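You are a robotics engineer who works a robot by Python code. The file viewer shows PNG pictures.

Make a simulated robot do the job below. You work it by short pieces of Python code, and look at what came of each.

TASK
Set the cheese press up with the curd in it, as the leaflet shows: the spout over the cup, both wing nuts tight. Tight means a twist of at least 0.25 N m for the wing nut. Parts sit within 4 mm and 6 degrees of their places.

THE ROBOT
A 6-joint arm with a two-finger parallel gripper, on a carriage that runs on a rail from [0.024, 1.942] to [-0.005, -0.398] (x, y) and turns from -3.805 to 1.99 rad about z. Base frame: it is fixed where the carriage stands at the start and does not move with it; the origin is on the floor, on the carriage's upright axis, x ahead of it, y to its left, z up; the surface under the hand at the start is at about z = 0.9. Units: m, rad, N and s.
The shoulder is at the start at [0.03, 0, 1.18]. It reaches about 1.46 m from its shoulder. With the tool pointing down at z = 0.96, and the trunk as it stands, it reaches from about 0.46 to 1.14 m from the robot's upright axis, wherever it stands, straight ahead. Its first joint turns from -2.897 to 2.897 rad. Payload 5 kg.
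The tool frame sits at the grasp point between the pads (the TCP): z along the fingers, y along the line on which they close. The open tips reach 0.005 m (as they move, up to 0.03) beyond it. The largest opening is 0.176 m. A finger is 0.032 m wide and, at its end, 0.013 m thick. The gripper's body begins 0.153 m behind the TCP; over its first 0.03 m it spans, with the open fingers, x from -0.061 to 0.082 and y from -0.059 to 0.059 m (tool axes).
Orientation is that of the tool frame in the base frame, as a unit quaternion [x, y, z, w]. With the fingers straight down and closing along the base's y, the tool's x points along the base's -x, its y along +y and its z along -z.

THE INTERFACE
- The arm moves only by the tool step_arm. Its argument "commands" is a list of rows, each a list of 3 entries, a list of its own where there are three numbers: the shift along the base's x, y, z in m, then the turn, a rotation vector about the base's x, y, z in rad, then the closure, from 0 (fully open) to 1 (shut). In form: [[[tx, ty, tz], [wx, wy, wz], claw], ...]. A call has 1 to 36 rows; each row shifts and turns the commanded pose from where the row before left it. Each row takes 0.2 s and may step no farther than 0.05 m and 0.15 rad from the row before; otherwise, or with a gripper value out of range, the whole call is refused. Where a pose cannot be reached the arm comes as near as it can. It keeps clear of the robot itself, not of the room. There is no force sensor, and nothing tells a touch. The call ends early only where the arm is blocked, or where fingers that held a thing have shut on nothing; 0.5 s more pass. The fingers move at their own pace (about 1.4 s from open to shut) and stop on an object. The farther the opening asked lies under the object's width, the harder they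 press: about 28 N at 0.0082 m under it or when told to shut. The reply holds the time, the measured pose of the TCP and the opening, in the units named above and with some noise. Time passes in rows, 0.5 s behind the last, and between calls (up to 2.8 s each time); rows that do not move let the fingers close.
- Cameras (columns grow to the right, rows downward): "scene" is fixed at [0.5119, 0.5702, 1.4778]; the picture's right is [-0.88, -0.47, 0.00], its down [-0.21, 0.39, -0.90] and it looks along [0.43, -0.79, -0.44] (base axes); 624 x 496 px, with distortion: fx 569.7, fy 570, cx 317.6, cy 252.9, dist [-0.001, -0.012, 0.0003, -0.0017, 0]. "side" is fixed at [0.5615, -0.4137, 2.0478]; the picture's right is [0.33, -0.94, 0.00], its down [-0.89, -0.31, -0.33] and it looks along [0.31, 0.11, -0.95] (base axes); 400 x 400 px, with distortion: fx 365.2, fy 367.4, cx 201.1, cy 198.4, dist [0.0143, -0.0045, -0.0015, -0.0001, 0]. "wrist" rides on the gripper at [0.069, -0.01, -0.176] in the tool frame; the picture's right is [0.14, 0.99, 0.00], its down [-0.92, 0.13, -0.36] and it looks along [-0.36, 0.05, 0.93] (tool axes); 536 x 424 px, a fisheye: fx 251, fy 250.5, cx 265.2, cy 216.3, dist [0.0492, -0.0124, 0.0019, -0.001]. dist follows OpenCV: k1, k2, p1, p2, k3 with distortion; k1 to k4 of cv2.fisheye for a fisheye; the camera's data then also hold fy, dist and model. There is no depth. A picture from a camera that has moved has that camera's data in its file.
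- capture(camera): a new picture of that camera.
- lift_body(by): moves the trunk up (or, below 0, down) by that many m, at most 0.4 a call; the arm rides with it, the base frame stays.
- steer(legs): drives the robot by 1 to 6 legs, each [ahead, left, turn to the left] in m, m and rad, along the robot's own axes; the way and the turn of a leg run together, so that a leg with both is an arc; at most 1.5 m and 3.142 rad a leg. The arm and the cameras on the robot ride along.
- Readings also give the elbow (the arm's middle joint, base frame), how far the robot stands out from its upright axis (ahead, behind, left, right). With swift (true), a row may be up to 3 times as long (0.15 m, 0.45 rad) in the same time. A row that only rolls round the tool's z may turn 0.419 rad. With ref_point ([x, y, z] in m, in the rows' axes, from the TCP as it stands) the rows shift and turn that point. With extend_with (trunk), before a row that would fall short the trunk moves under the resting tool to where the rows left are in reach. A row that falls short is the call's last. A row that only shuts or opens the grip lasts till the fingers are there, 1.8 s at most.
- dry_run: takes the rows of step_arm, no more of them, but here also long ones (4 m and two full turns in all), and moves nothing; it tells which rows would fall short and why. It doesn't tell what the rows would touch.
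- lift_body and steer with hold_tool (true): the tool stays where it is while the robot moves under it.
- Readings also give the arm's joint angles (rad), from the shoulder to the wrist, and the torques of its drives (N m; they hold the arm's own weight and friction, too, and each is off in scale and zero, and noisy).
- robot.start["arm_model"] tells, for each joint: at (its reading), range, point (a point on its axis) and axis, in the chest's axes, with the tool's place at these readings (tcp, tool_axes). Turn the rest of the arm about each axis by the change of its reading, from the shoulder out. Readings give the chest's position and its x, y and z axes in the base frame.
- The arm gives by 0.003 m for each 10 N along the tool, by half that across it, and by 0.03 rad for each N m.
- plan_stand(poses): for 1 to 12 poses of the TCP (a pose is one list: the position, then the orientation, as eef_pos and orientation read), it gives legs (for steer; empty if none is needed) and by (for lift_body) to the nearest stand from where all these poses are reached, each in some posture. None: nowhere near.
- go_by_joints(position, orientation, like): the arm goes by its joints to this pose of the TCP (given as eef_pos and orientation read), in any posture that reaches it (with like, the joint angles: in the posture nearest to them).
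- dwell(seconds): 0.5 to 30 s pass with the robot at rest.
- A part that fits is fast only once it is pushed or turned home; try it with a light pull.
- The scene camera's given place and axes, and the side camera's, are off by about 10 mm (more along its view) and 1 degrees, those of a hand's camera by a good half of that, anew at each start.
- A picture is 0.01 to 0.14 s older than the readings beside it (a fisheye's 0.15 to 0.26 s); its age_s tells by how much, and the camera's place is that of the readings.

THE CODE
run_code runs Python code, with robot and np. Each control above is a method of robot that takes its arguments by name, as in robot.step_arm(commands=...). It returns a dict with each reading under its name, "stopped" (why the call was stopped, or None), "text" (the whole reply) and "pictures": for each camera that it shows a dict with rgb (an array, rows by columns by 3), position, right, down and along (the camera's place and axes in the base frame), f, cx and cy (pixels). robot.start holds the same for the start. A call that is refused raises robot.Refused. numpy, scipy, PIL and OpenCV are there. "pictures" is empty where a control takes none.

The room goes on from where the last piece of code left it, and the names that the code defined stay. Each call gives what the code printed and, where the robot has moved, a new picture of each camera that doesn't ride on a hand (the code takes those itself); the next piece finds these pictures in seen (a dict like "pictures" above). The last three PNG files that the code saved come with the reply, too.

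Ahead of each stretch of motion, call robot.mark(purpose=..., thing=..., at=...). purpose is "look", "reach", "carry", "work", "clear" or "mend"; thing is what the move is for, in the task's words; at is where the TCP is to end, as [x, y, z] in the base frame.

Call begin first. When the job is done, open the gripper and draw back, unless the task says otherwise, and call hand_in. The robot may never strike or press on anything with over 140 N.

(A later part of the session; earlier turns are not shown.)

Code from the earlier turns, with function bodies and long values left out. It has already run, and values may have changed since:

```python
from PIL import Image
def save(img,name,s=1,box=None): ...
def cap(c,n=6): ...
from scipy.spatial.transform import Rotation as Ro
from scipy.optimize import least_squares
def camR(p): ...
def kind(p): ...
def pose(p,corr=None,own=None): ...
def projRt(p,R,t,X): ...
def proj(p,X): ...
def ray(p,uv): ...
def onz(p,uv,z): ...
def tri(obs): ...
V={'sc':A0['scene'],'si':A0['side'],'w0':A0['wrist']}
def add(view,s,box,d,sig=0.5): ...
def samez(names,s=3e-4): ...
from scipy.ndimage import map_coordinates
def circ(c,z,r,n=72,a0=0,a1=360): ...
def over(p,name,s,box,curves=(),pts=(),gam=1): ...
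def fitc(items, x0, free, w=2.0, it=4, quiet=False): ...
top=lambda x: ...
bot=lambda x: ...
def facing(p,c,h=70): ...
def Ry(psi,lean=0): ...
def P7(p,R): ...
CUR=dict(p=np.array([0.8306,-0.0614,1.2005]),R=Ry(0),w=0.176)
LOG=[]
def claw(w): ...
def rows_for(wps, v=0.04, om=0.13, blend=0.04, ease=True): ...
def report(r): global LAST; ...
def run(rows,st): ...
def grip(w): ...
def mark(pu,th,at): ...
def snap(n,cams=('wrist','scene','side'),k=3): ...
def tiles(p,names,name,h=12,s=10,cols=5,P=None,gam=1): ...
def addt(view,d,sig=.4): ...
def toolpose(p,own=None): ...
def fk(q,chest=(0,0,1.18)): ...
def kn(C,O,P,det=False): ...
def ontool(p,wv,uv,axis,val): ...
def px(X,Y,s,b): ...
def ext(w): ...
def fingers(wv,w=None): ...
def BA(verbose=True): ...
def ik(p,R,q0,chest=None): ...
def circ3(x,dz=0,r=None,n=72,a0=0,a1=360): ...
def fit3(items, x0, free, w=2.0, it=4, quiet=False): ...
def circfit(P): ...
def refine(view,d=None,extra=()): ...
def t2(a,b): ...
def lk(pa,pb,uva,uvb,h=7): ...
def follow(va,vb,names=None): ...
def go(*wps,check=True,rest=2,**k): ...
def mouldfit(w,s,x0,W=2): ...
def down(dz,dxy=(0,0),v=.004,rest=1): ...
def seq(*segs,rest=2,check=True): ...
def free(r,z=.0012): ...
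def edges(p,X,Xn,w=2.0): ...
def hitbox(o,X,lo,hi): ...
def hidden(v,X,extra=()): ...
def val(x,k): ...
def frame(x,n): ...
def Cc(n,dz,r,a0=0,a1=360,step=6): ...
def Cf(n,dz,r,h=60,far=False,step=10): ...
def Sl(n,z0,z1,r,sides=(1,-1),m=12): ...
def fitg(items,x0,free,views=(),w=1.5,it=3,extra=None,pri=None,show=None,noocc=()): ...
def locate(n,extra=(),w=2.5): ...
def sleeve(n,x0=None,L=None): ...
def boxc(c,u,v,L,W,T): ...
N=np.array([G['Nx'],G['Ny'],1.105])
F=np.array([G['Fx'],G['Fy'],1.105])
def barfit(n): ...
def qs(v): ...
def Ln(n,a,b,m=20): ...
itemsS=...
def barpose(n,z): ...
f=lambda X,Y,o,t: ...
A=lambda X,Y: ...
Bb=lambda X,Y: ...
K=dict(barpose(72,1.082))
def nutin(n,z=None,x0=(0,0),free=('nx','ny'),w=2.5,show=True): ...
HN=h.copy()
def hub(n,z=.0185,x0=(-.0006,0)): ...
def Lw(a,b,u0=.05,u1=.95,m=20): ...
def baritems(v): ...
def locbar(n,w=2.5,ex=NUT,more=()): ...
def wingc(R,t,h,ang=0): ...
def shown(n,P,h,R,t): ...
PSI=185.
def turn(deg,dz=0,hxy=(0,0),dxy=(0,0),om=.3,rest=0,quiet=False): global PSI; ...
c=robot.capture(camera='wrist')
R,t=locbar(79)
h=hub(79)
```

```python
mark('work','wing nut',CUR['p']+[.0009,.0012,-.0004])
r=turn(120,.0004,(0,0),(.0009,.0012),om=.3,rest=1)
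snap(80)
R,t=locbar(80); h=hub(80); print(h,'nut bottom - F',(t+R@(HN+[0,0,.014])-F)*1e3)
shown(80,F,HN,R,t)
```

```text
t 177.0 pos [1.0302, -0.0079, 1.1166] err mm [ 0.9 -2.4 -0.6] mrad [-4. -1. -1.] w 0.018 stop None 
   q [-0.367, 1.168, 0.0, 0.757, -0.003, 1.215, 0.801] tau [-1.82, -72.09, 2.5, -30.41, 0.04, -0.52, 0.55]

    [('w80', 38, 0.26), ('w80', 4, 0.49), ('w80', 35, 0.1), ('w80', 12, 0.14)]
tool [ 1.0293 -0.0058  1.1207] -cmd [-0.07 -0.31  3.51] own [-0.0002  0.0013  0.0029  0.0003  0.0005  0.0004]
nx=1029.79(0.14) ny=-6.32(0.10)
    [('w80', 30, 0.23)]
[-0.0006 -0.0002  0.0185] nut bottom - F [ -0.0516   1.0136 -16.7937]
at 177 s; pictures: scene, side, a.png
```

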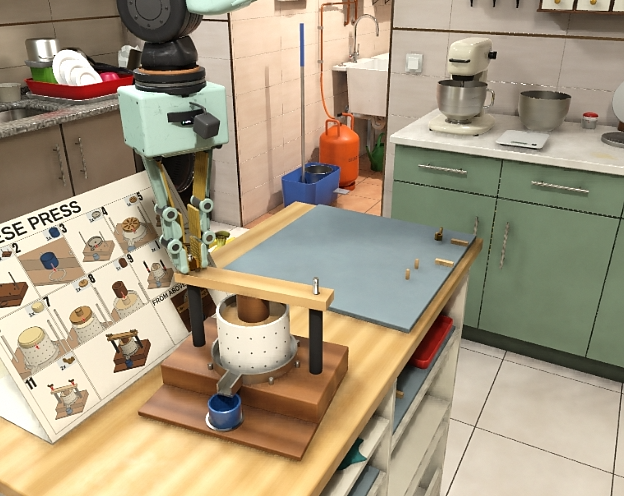

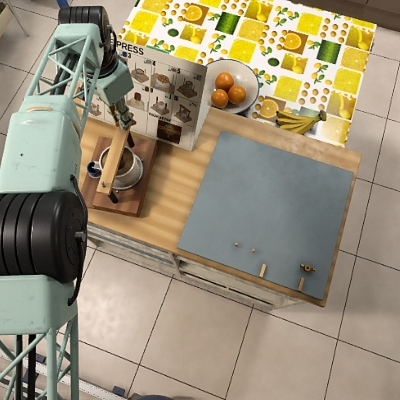

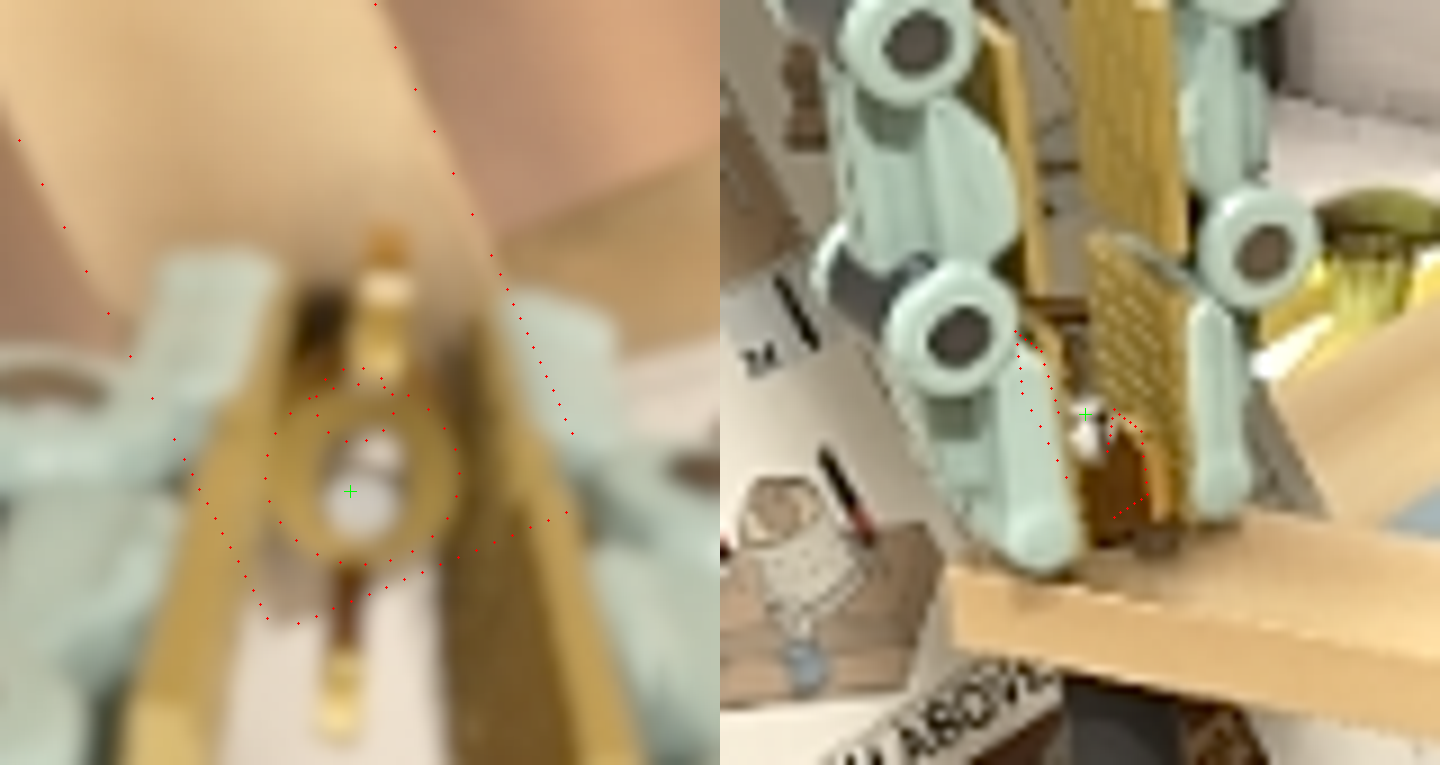

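```python
mark('work','wing nut',CUR['p']+[0,0,-.0007])
r=turn(120,.0007,(0,0),(0,-.0003),om=.3,rest=1)
snap(81)
def look(n,P,prev=None):
    ims=[]
    for m in ([prev] if prev else [])+[n]:
        a=over(V['w%d'%m],None,7,(222,172,302,252),[],[],gam=.7)
        uv=proj(V['sc%d'%m],P)[0].astype(int); b=over(V['sc%d'%m],None,10,(uv[0]-28,uv[1]-22,uv[0]+32,uv[1]+34),[],[P],gam=.7)
        ims.append(np.hstack([a,b]))
    Image.fromarray(np.vstack(ims)).save('a.png')
look(81,F,80)
for c,r_ in LOG[-9:]:
    q=r_['joint angles']; print(c['p'].round(4),r_['eef_pos'],r_['chest position'],fk(q)[0] if isinstance(fk(q),tuple) else fk(q))
```

```text
t 178.8 pos [1.0303, -0.0079, 1.1162] err mm [ 1.  -2.1 -0.3] mrad [-2. -1. -2.] w 0.018 stop None 
   q [-0.365, 1.169, 0.0, 0.754, 0.0, 1.218, 2.894] tau [-1.73, -70.05, 2.05, -27.65, 0.75, 0.61, 0.32]
[ 1.0294 -0.0067  1.142 ] [1.0302, -0.0087, 1.1411] [-0.0041, -0.3853, 1.3587] [1.032  0.3806 0.9631]
[ 1.0286 -0.0061  1.139 ] [1.028, -0.0074, 1.1375] [-0.0041, -0.3853, 1.3587] [1.0303 0.3823 0.959 ]
[ 1.0289 -0.0062  1.133 ] [1.0288, -0.0072, 1.1317] [-0.0041, -0.3852, 1.3587] [1.031  0.3825 0.9532]
[ 1.0289 -0.0062  1.128 ] [1.0291, -0.0068, 1.1266] [-0.0039, -0.3852, 1.3587] [1.0314 0.3827 0.9489]
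[ 1.0289 -0.0062  1.123 ] [1.0288, -0.0076, 1.1227] [-0.004, -0.3852, 1.3587] [1.0306 0.3824 0.9439]
[ 1.0289 -0.0062  1.118 ] [1.0293, -0.0059, 1.1185] [-0.004, -0.3851, 1.3587] [1.0325 0.3815 0.9407]
[ 1.0284 -0.0067  1.1176] [1.0293, -0.0059, 1.1181] [-0.0042, -0.3851, 1.3587] [1.0327 0.3816 0.9405]
[ 1.0293 -0.0055  1.1172] [1.0302, -0.0079, 1.1166] [-0.0041, -0.3853, 1.3587] [1.0315 0.384  0.9393]
[ 1.0293 -0.0058  1.1165] [1.0303, -0.0079, 1.1162] [-0.004, -0.3853, 1.3587] [1.032  0.3829 0.9396]
at 179 s; pictures: scene, side, a.png
```

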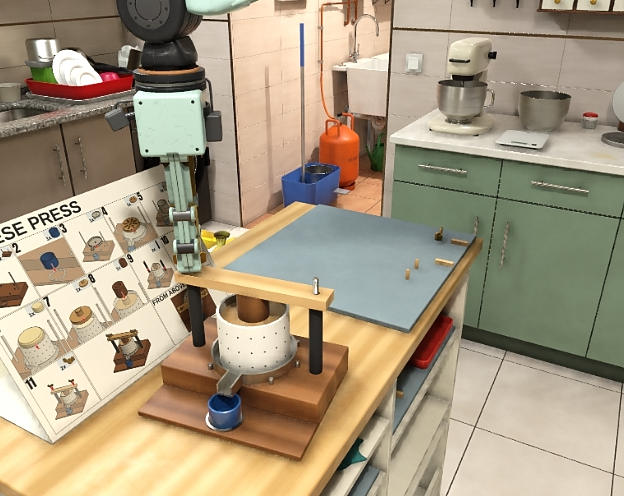

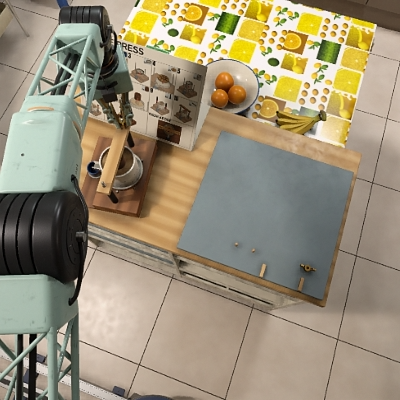

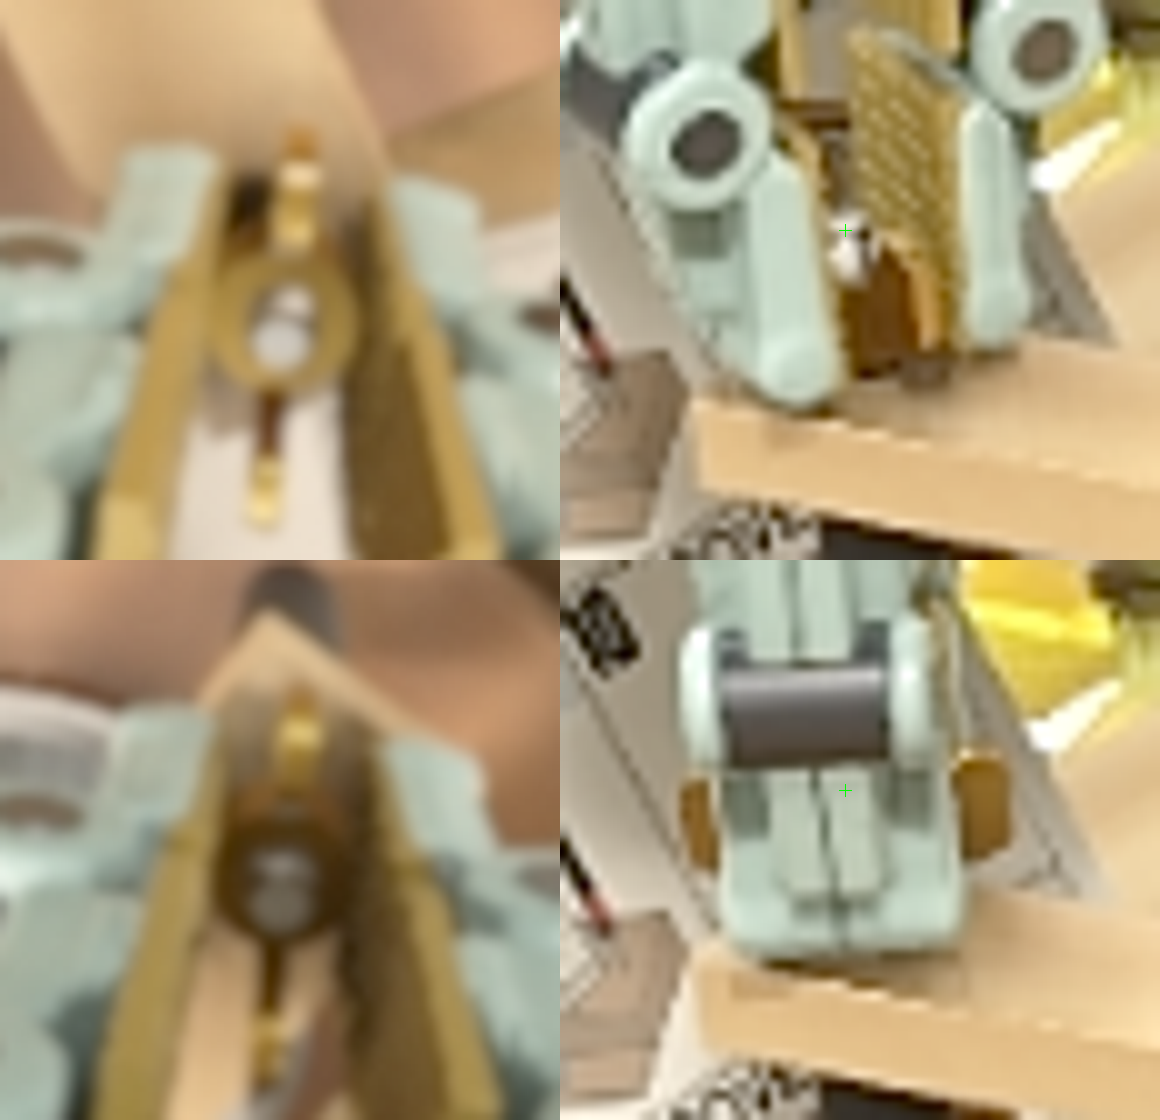

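```python
mark('reach','wing nut',CUR['p']+[.0003,0,.0008])
grip(.062)
r=turn(-95,-.0008,(0,0),(.0003,0),om=.42,rest=0)
snap(82,k=6)
r=turn(-85,0,om=.42,rest=0)
snap(83,k=6)
look(83,F,82)
y=dict(K,nx=F[0],ny=F[1],nz=1.098)
uv=proj(V['sc82'],F)[0].astype(int); over(V['sc82'],'b.png',20,(uv[0]-20,uv[1]-16,uv[0]+22,uv[1]+26),[Cf('n',-.014,.009,80)(y,pose(V['sc82'])[1])[0],Cc('n',0,.009,step=20)(y,None)[0]]+[f(K,None)[0] for f in itemsS],[F],gam=.7)
```

```text
t 179.9 pos [1.0284, -0.0067, 1.1153] err mm [-0.9 -0.9 -1.2] mrad [0. 0. 7.] w 0.0619 stop None 
   q [-0.365, 1.168, 0.0, 0.763, 0.0, 1.21, 2.887] tau [-0.05, -74.85, 2.26, -30.81, -0.11, -0.38, 0.16]
t 181.3 pos [1.029, -0.0076, 1.1158] err mm [-0.6 -1.8 -1.5] mrad [4. 0. 4.] w 0.0619 stop None 
   q [-0.363, 1.169, 0.0, 0.757, 0.003, 1.215, 1.225] tau [-0.3, -74.1, 3.63, -30.28, 0.04, -0.44, 0.49]
t 182.7 pos [1.0288, -0.0075, 1.1156] err mm [-0.8 -1.7 -1.7] mrad [2. 7. 5.] w 0.0619 stop None 
   q [-0.363, 1.175, 0.0, 0.747, 0.005, 1.225, -0.26] tau [0.08, -74.35, 2.86, -31.81, -0.13, -0.36, 0.38]
at 183 s; pictures: scene, side, a.png, b.png
```

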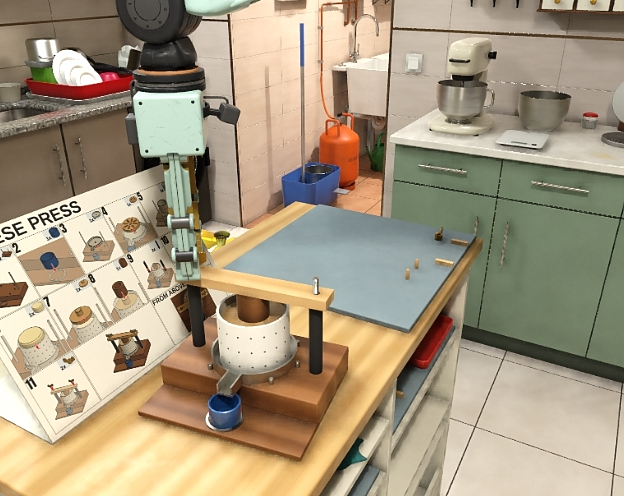

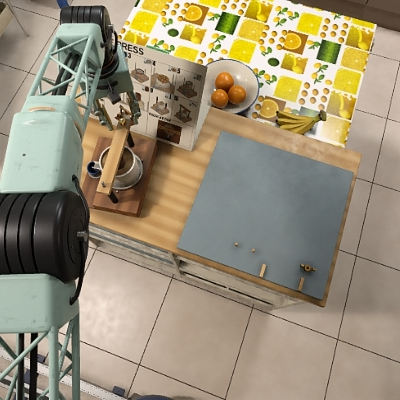

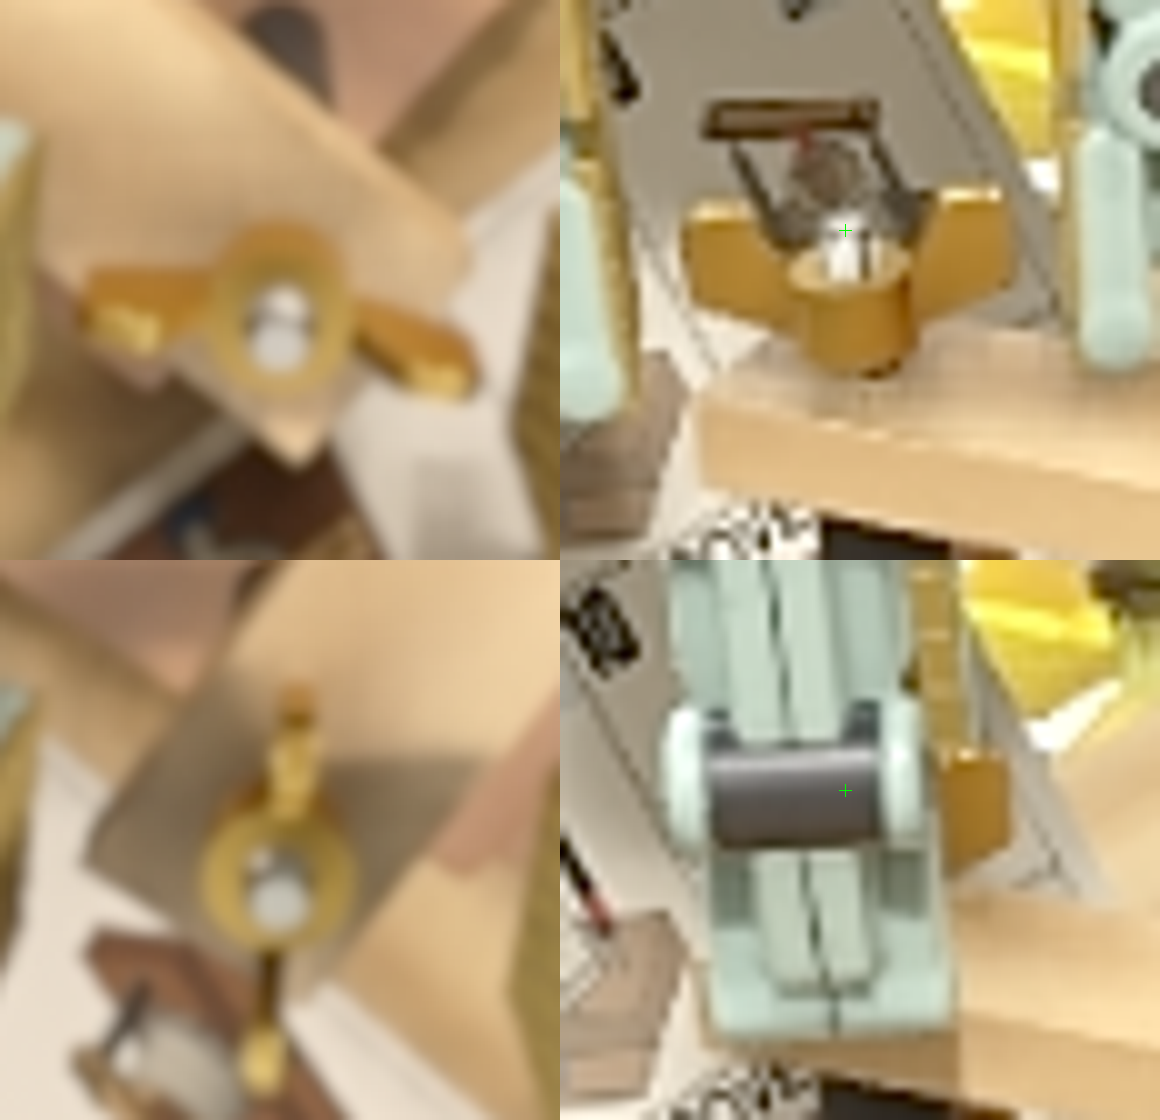

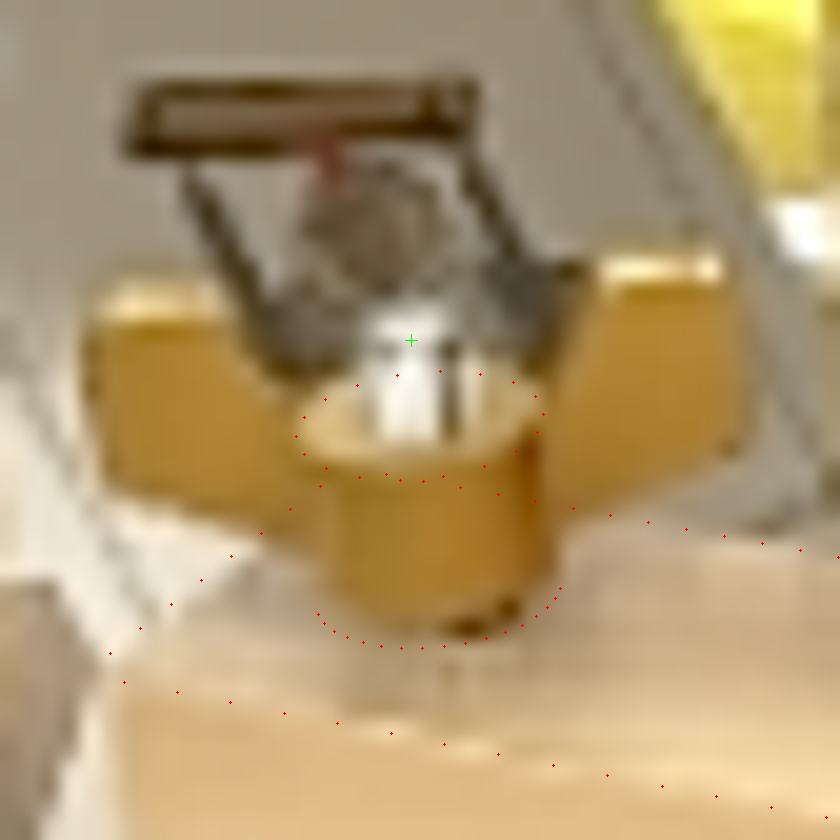

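```python
def nutz(n,P,z0):
    s='sc%d'%n
    y=fitg([(s,Cf('n',0,.009,60))],dict(K,nx=P[0],ny=P[1],nz=z0),['nz'],w=1.2,noocc=range(9))
    y2=fitg([(s,Cf('n',-.014,.009,60))],dict(K,nx=P[0],ny=P[1],nz=z0),['nz'],w=1.2,noocc=range(9))
    return y['nz'],y2['nz']
print(nutz(82,F,1.0986))
print(hub(82,.0178),hub(83,.0178))
x=fitg([('sc82',f) for f in itemsS],K,['kx','ky','kz','kry'],w=1.5,pri=dict(ky=(K['ky'],.0003)))
```

```text
nz=1099.13(0.24)
    [('sc82', 8, 0.02)]
nz=1098.31(0.24)
    [('sc82', 13, 0.15)]
(np.float64(1.0991325775056158), np.float64(1.0983123373213644))
nx=1030.85(0.09) ny=-5.86(0.10)
    [('w82', 41, 0.2)]
nx=1030.09(0.08) ny=-6.21(0.08)
    [('w83', 42, 0.09)]
[-0.0008 -0.0004  0.0178] [-0.0004 -0.0004  0.0178]
kx=930.25(0.24) ky=-20.80(0.29) kz=1082.37(0.22) kry=-3.21(1.08)
    [('sc82', 20, 0.1), ('sc82', 18, 0.3), ('sc82', 20, 0.38), ('sc82', 19, 0.3), ('sc82', 20, 0.11), ('sc82', 9, 0.3), ('sc82', 8, 0.08), ('sc82', 7, 0.15), ('sc82', 6, 0.68)]
at 183 s; pictures: none, as the robot has not moved
```

```python
mark('work','wing nut',CUR['p']+[0,0,-.0007])
grip(.006)
r=turn(180,.0007,(0,0),(.0002,-.0001),om=.36,rest=1)
snap(84,k=6)
look(84,F,81)
```

```text
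t 183.9 pos [1.0291, -0.0077, 1.1155] err mm [-0.5 -1.9 -1.8] mrad [0. 6. 5.] w 0.0181 stop None 
   q [-0.363, 1.173, 0.0, 0.747, 0.003, 1.225, -0.257] tau [-2.62, -74.7, 2.78, -30.74, 0.23, -0.36, 0.44]
t 186.4 pos [1.0288, -0.0076, 1.1157] err mm [-1.  -1.7 -0.9] mrad [ 2.  1. -3.] w 0.0181 stop None 
   q [-0.365, 1.171, 0.0, 0.754, 0.002, 1.216, 2.894] tau [0.0, -77.63, 3.67, -34.35, 0.09, -2.29, 0.49]
at 186 s; pictures: scene, side, a.png
```

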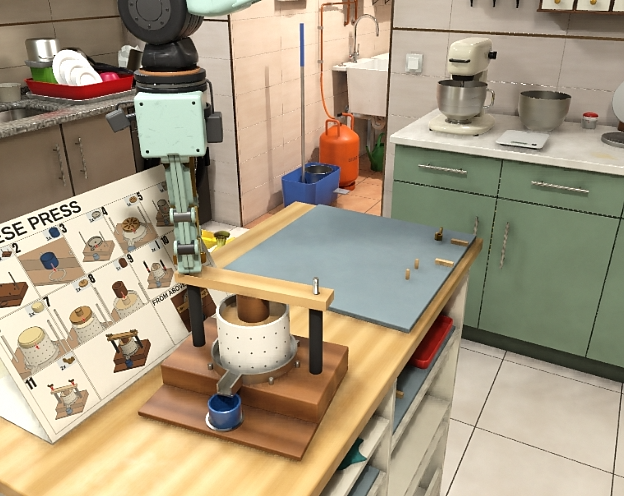

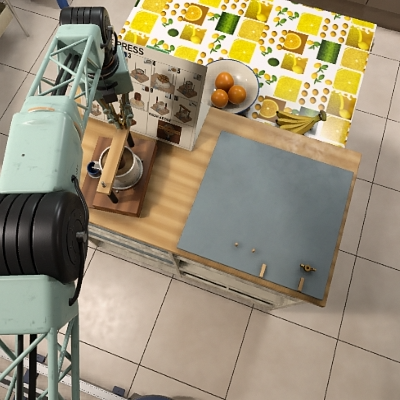

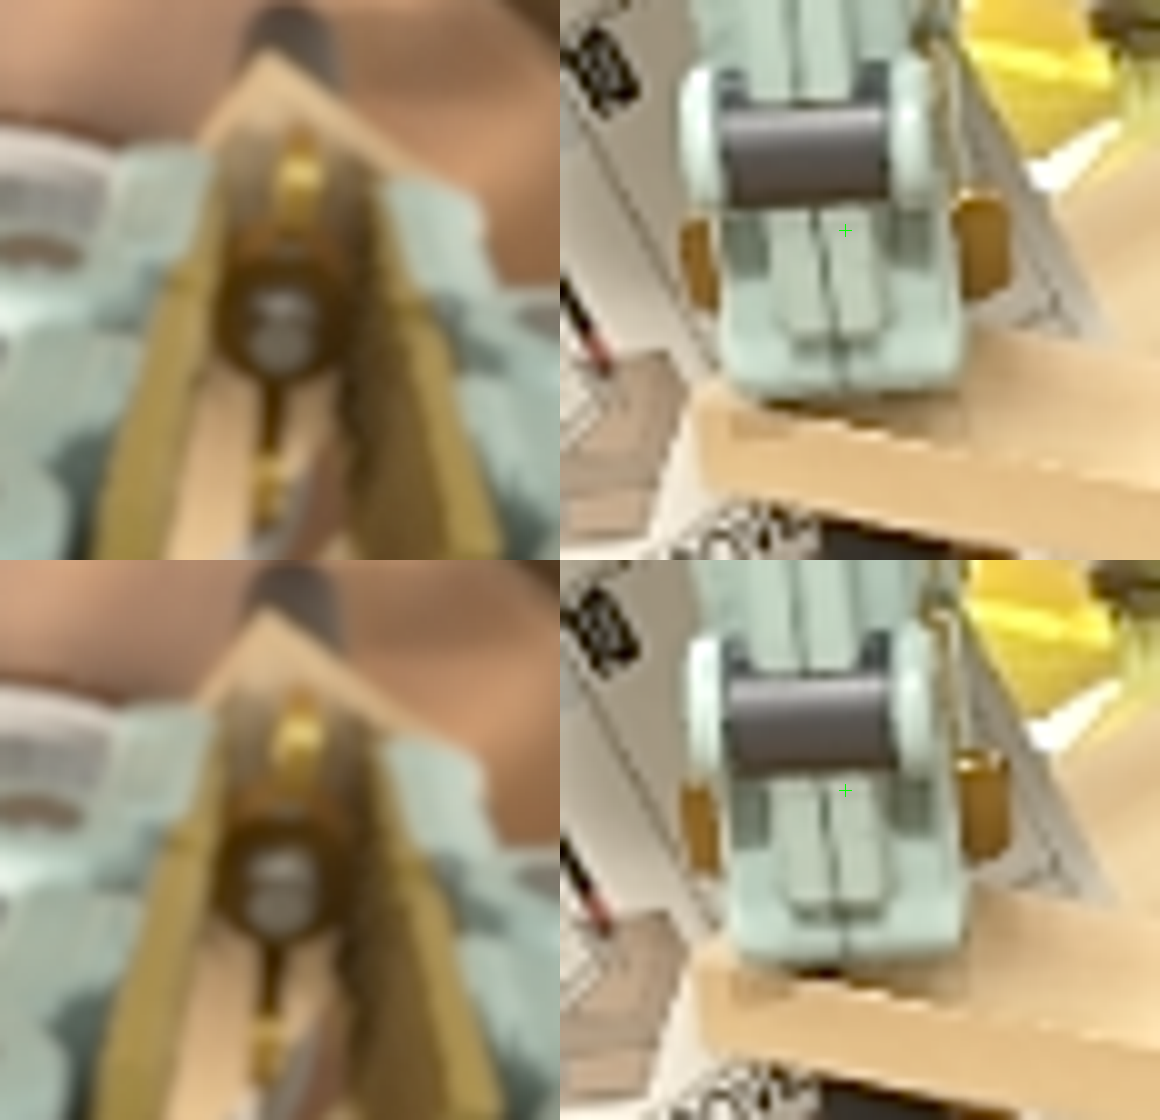

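```python
def trows(deg,d,w,om):
    n=int(np.ceil(abs(np.radians(deg))/om)); return [[(np.array(d,float)/n).tolist(),[0,0,-np.radians(deg)/n],claw(w)]]*n
def Z(w): return [[[0,0,0],[0,0,0],claw(w)]]
def stroke(deg=180,back=180,d1=(.0003,0,0),d2=(-.0003,0,0),om=.36):
    global PSI
    d2=np.array(d2)*deg/180+[0,0,-.00125*deg/360]
    rows=Z(.062)+trows(-back,d1,.062,.42)+Z(.062)+Z(.006)+(trows(deg,d2,.006,om)+Z(.006) if deg else [])
    mark('work','wing nut',CUR['p']+d1+d2)
    r=robot.step_arm(commands=rows,swift=True); PSI+=back-deg; CUR.update(p=CUR['p']+d1+d2,R=Ry(PSI),w=.006); report(r)
    if r['stopped']: print(r['text']); raise RuntimeError('stopped')
    return r
from scipy.ndimage import gaussian_filter
def shift(a,b,box):
    A=gaussian_filter(V[a]['rgb'],(.7,.7,0)); Bq=gaussian_filter(V[b]['rgb'],(.7,.7,0)); Y,X=np.mgrid[box[1]:box[3],box[0]:box[2]]
    T=A[box[1]:box[3],box[0]:box[2]]
    def f(u):
        I=np.stack([map_coordinates(Bq[box[1]-8:box[3]+8,box[0]-8:box[2]+8,c],[Y-box[1]+8+u[1],X-box[0]+8+u[0]],order=3) for c in range(3)],-1); return (I*(1+u[2])-T).ravel()
    return least_squares(f,[0.01,0.01,0],diff_step=None,loss='soft_l1',f_scale=8).x[:2]
uvF=proj(V['sc81'],F)[0].astype(int); uvN=proj(V['sc81'],N)[0].astype(int)
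def stat(n,ref=81):
    u,v=uvF; a,b='sc%d'%ref,'sc%d'%n; U,W=uvN
    print('down mm: wingR %.2f wingL %.2f barF %.2f barN %.2f'%(shift(a,b,(u+13,v-6,u+18,v+9))[1]*1.63,shift(a,b,(u-17,v-3,u-13,v+10))[1]*1.63,shift(a,b,(u-14,v+25,u+14,v+35))[1]*1.63,shift(a,b,(U+4,W+8,U+23,W+36))[1]*1.4),' wing px in wrist',shift('w%d'%ref,'w%d'%n,(255,228,265,248)).round(2),shift('w%d'%ref,'w%d'%n,(259,189,270,203)).round(2))
stat(84)
for n in(85,86):
    r=stroke(); snap(n,k=6); stat(n)
    if r['joint angles'][6]<2.889: break
look(n,F,84)
```

```text
down mm: wingR 0.53 wingL 0.65 barF 0.03 barN -0.01  wing px in wrist [-0.11  0.32] [-0.02 -0.11]
t 192.6 pos [1.0286, -0.0063, 1.1152] err mm [-1.2 -0.4 -0.8] mrad [-4. -1. -5.] w 0.0181 stop None 
   q [-0.367, 1.169, 0.0, 0.763, -0.005, 1.21, 2.899] tau [-5.64, -75.12, 3.14, -32.57, 0.68, -1.5, 0.17]
down mm: wingR 1.09 wingL 1.75 barF 0.08 barN -0.01  wing px in wrist [ 0.58 -0.06] [ 0.14 -0.59]
t 198.9 pos [1.0282, -0.0064, 1.1142] err mm [-1.6 -0.5 -1.2] mrad [-2.  6. -8.] w 0.0181 stop None 
   q [-0.365, 1.176, 0.0, 0.747, -0.002, 1.225, 2.901] tau [-0.04, -72.36, 2.5, -30.9, 0.1, -1.81, 0.47]
down mm: wingR 1.47 wingL 2.59 barF 0.06 barN -0.01  wing px in wrist [0.53 1.09] [-0.54 -0.2 ]
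at 199 s; pictures: scene, side, a.png
```

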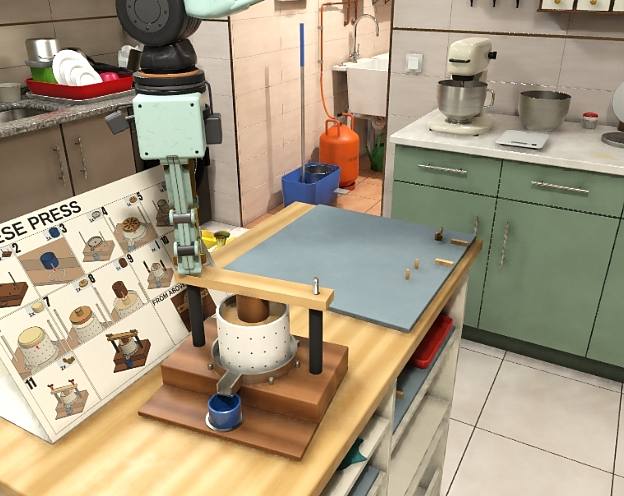

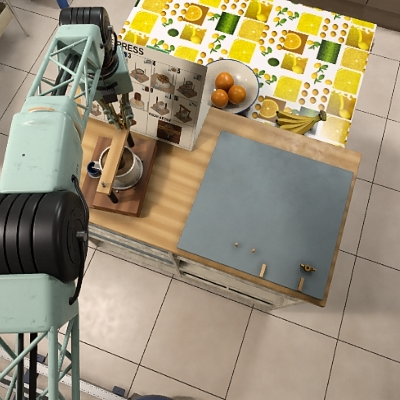

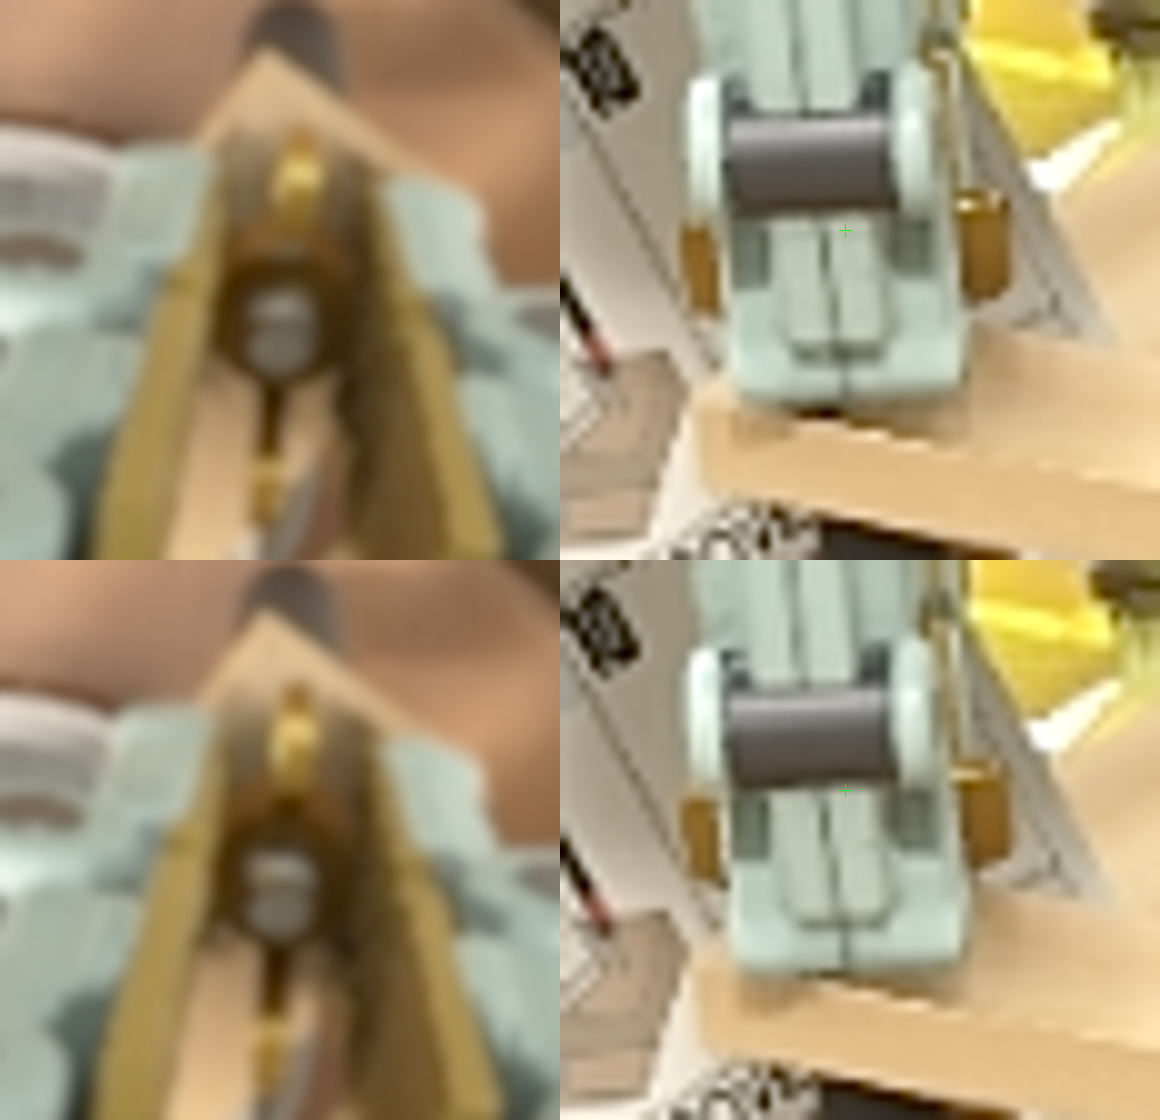

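```python
def wang(n,z=.018):
    v='w%d'%n; R,t=toolpose(V[v]); best=[]
    img=V[v]['rgb']
    for a in np.arange(-10,45,.5):
        Ra=Ro.from_euler('z',-a,degrees=True).as_matrix(); sc=0
        xs=-np.linspace(.0145,.0225,9)
        def samp(y):
            X=(np.c_[xs,np.full(9,y),np.full(9,-.0095)]@Ra.T+[0,0,z])@R.T+t; uv=proj(V[v],X)
            return np.stack([map_coordinates(img[:,:,c],[uv[:,1],uv[:,0]],order=1) for c in range(3)],-1)
        f=lambda I:(I[:,0]-I[:,2])/(I[:,0]+I[:,2]+1)
        best.append(((f(samp(0))+f(samp(.001))+f(samp(-.001))).mean()/3-(f(samp(.004))+f(samp(-.004))).mean()/2,a))
    return max(best)[::-1]
print([wang(n) for n in(74,75,78,79,80,81,84,85,86)])
def bars(n,ref=81):
    u,v=uvF; a,b='sc%d'%ref,'sc%d'%n; U,W=uvN
    print('   barF %.2f barN %.2f'%(shift(a,b,(u-14,v+25,u+14,v+35))[1]*1.63,shift(a,b,(U+4,W+22,U+23,W+36))[1]*1.4),'lag',wang(n))
r=stroke(60,om=.27); snap(87); bars(87); look(87,F)
```

```text
[(np.float64(0.0), np.float64(0.3681489975930808)), (np.float64(0.0), np.float64(0.1908743073473001)), (np.float64(1.0), np.float64(0.18684044714547365)), (np.float64(1.0), np.float64(0.14556931022798197)), (np.float64(2.0), np.float64(0.22909332563109963)), (np.float64(1.5), np.float64(0.22960294926761182)), (np.float64(2.0), np.float64(0.24411212953475558)), (np.float64(3.5), np.float64(0.15318333554131947)), (np.float64(3.5), np.float64(0.2362150548243036))]
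t 203.9 pos [1.0299, -0.0062, 1.1134] err mm [-0.1 -0.3 -1.7] mrad [ 2. -2. -3.] w 0.0181 stop None 
   q [-0.365, 1.169, 0.0, 0.763, 0.0, 1.204, 0.798] tau [-4.41, -76.53, 2.32, -32.97, 0.88, -0.37, 0.31]
   barF 0.06 barN -0.11 lag (np.float64(3.0), np.float64(0.24124806386056075))
at 204 s; pictures: scene, side, a.png
```

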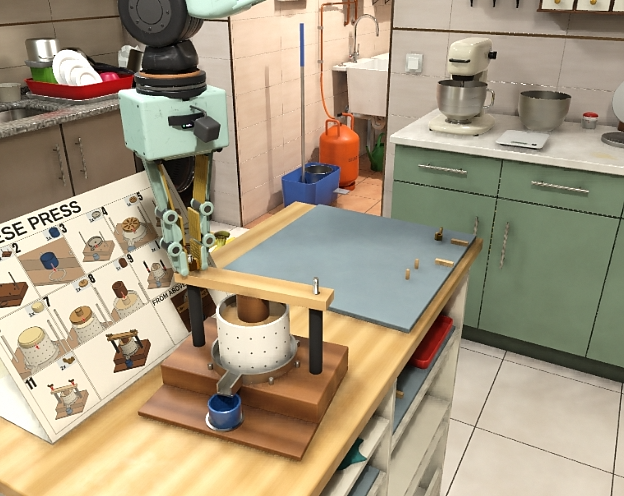

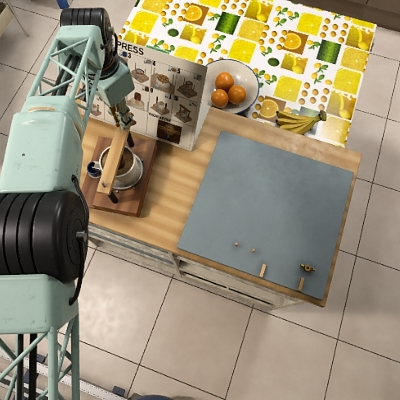

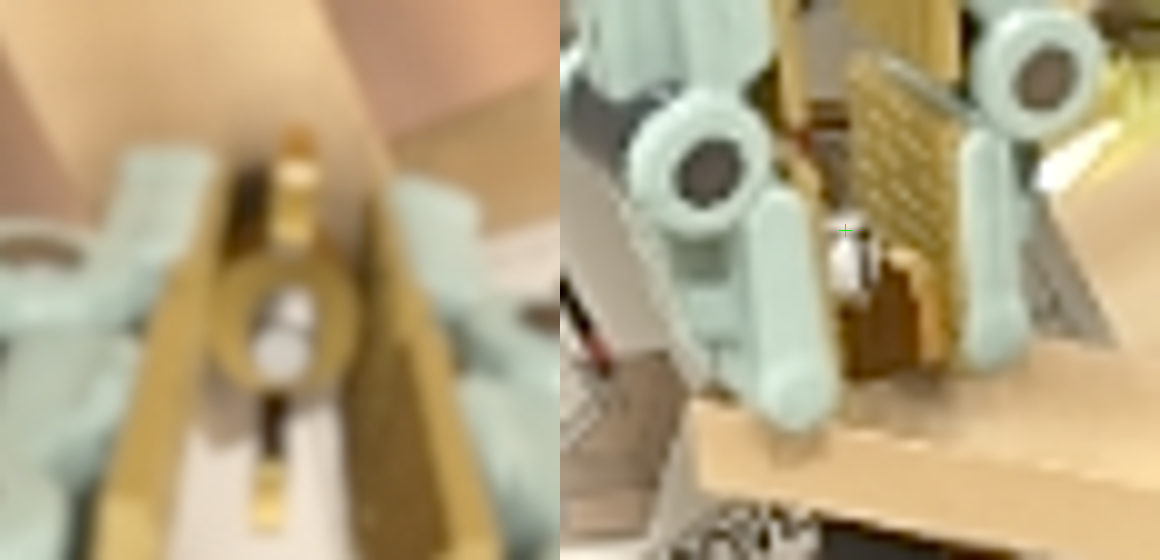

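```python
NS=88
def tighten(steps,P,deg=60,lag0=3.5,dxy=(-.0001,-.0001)):
    global NS
    for i in range(steps):
        mark('work','wing nut',CUR['p'])
        r=turn(deg,.00125*deg/360,dxy=dxy,om=.27,rest=0); snap(NS); bars(NS); NS+=1
        if wang(NS-1)[0]>lag0+2.5 or r['joint torques'][6]>.75 or r['grip_width']>.0186: break
    look(NS-1,P); return r
r=tighten(2,F)
```

```text
t 205.0 pos [1.0294, -0.0064, 1.1131] err mm [-0.5 -0.4 -1.8] mrad [-9.  2. -1.] w 0.0181 stop None 
   q [-0.367, 1.176, 0.0, 0.749, -0.007, 1.222, 1.85] tau [-4.77, -75.87, 2.63, -34.51, 1.21, -1.96, 0.45]
   barF -0.11 barN -0.09 lag (np.float64(4.0), np.float64(0.2104489805429977))
t 206.4 pos [1.0298, -0.0068, 1.1131] err mm [-0.  -0.7 -1.6] mrad [-3.  1. -3.] w 0.0181 stop None 
   q [-0.365, 1.176, 0.0, 0.75, -0.002, 1.218, 2.896] tau [-1.26, -76.68, 2.79, -34.65, -0.32, -2.15, 0.22]
   barF 0.07 barN -0.10 lag (np.float64(4.0), np.float64(0.21926602708700227))
at 206 s; pictures: scene, side, a.png
```

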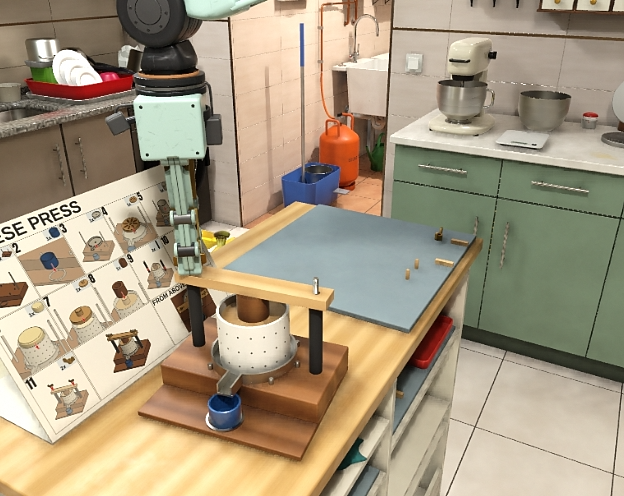

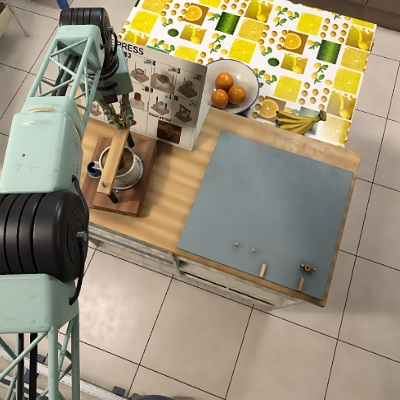

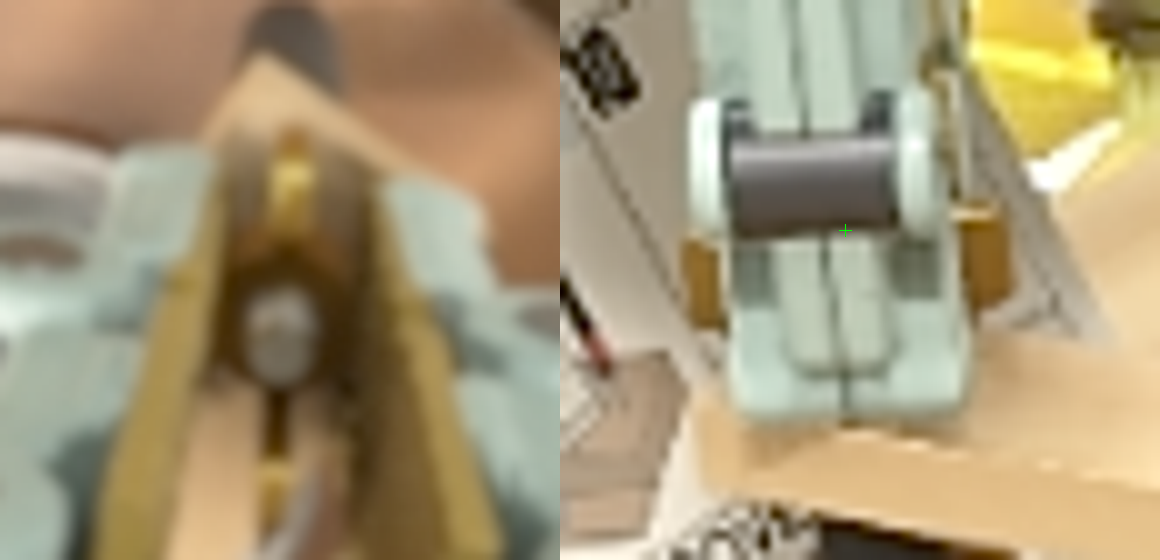

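```python
r=stroke(60,d1=(0,-.0001,.0007),om=.27); snap(NS); bars(NS); NS+=1; look(NS-1,F)
if wang(NS-1)[0]<=6.5 and r['joint torques'][6]<.75: r=tighten(2,F,lag0=4.5,dxy=(-.0001,0))
```

```text
t 211.7 pos [1.0285, -0.0064, 1.1132] err mm [-1.2 -0.2 -2. ] mrad [ 0.  2. -1.] w 0.0181 stop None 
   q [-0.365, 1.175, 0.0, 0.752, 0.0, 1.216, 0.796] tau [0.69, -76.51, 1.86, -33.79, 0.17, -2.24, 0.56]
   barF 0.06 barN -0.43 lag (np.float64(4.0), np.float64(0.2339685301462774))
t 212.9 pos [1.0283, -0.0066, 1.113] err mm [-1.3 -0.4 -2. ] mrad [ 3.  3. -1.] w 0.0181 stop None 
   q [-0.363, 1.175, 0.0, 0.752, 0.002, 1.216, 1.845] tau [-0.3, -74.07, 0.51, -32.61, -0.06, -2.01, 0.25]
   barF -0.13 barN -0.41 lag (np.float64(6.0), np.float64(0.1870028890730192))
t 214.1 pos [1.0282, -0.0065, 1.1128] err mm [-1.3 -0.3 -2. ] mrad [-1.  4. -2.] w 0.0181 stop None 
   q [-0.365, 1.176, 0.0, 0.749, 0.002, 1.222, 2.892] tau [-0.4, -74.8, 4.64, -32.4, -0.01, -2.0, 0.2]
   barF 0.04 barN -0.43 lag (np.float64(3.5), np.float64(0.1745177853594087))
at 214 s; pictures: scene, side, a.png
```

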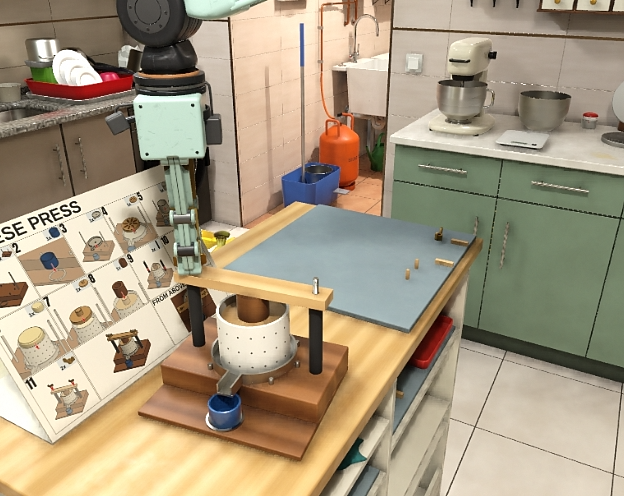

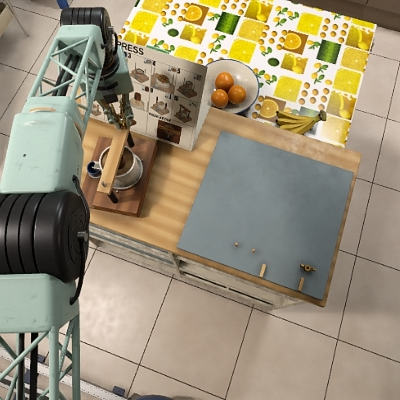

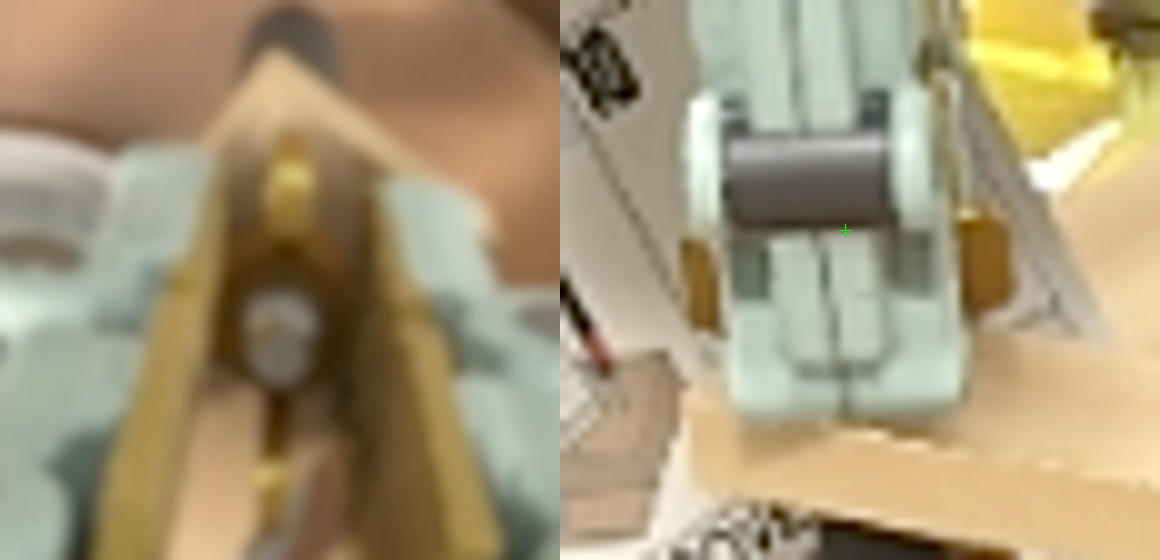

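```python
for n in(84,85,86,89,92): stat(n)
for n in(72,77,78,79,81,84,86,89,92):
    print(n,'base',shift('sc72','sc%d'%n,(306,400,332,430)).round(2),shift('sc72','sc%d'%n,(152,356,180,390)).round(2),'mould',shift('sc72','sc%d'%n,(215,318,295,365)).round(2),'block',shift('sc72','sc%d'%n,(232,305,275,326)).round(2),'postN',shift('sc72','sc%d'%n,(310,274,323,286)).round(2))
for n in(72,81,89,92):
    x=fitg([('sc%d'%n,f) for f in itemsS],K,['kx','kz','kry'],w=1.5)
save(V['sc92']['rgb'],'b.png',6,(160,230,350,330))
save(V['sc81']['rgb'],'c.png',6,(160,230,350,330))
```

```text
down mm: wingR 0.53 wingL 0.65 barF 0.03 barN -0.01  wing px in wrist [-0.11  0.32] [-0.02 -0.11]
down mm: wingR 1.09 wingL 1.75 barF 0.08 barN -0.01  wing px in wrist [ 0.58 -0.06] [ 0.14 -0.59]
down mm: wingR 1.47 wingL 2.59 barF 0.06 barN -0.01  wing px in wrist [0.53 1.09] [-0.54 -0.2 ]
down mm: wingR 2.16 wingL 3.58 barF 0.07 barN -0.15  wing px in wrist [0.91 1.27] [-0.79  0.45]
down mm: wingR 2.67 wingL 3.35 barF 0.04 barN -0.44  wing px in wrist [0.99 1.28] [-0.83  0.54]
72 base [ 0. -0.] [ 0. -0.] mould [-0.  0.] block [-0.  0.] postN [-0. -0.]
77 base [ 0.01 -0.01] [ 0. -0.] mould [ 0.   -0.08] block [0.07 0.05] postN [ 0.01 -0.  ]
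78 base [-0.03 -0.07] [ 0. -0.] mould [-0.   -0.12] block [0.11 0.01] postN [-0.05 -0.05]
79 base [-0.03 -0.07] [-0. -0.] mould [ 0.   -0.12] block [0.11 0.01] postN [-0.06 -0.07]
81 base [-0.01 -0.07] [ 0.   -0.01] mould [-0.01 -0.13] block [0.11 0.01] postN [-0.06 -0.06]
84 base [-0.01 -0.08] [-0.02  0.02] mould [-0.04 -0.12] block [0.02 0.  ] postN [-0.06 -0.05]
86 base [-0.03 -0.09] [-0.06  0.05] mould [-0.06 -0.12] block [-0.03  0.02] postN [-0.09 -0.11]
89 base [-0.04 -0.1 ] [-0.06  0.06] mould [-0.06 -0.12] block [-0.02  0.02] postN [-0.08 -0.15]
92 base [-0.06 -0.08] [-0.06  0.05] mould [-0.06 -0.13] block [0.01 0.  ] postN [-0.11 -0.16]
kx=930.14(0.19) kz=1082.17(0.08) kry=-1.08(0.91)
    [('sc72', 20, 0.16), ('sc72', 17, 0.11), ('sc72', 19, 0.34), ('sc72', 17, 0.41), ('sc72', 20, 0.12), ('sc72', 15, 0.09), ('sc72', 8, 0.08), ('sc72', 6, 0.15), ('sc72', 7, 0.38)]
kx=930.24(0.19) kz=1082.33(0.09) kry=-2.54(1.14)
    [('sc81', 20, 0.1), ('sc81', 15, 0.25), ('sc81', 20, 0.43), ('sc81', 20, 0.33), ('sc81', 20, 0.12), ('sc81', 10, 0.22), ('sc81', 8, 0.07), ('sc81', 7, 0.15), ('sc81', 2, 0.42)]
kx=930.25(0.20) kz=1082.44(0.09) kry=-1.05(1.18)
    [('sc89', 20, 0.13), ('sc89', 13, 0.25), ('sc89', 19, 0.5), ('sc89', 20, 0.28), ('sc89', 20, 0.13), ('sc89', 11, 0.15), ('sc89', 8, 0.13), ('sc89', 7, 0.09), ('sc89', 1, 0.11)]
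kx=931.47(0.20) kz=1082.42(0.09) kry=-1.70(1.18)
    [('sc92', 20, 0.1), ('sc92', 14, 0.32), ('sc92', 19, 0.46), ('sc92', 19, 0.25), ('sc92', 19, 0.06), ('sc92', 8, 0.3), ('sc92', 8, 0.09), ('sc92', 6, 0.11), ('sc92', 2, 0.57)]
at 214 s; pictures: b.png, c.png
```

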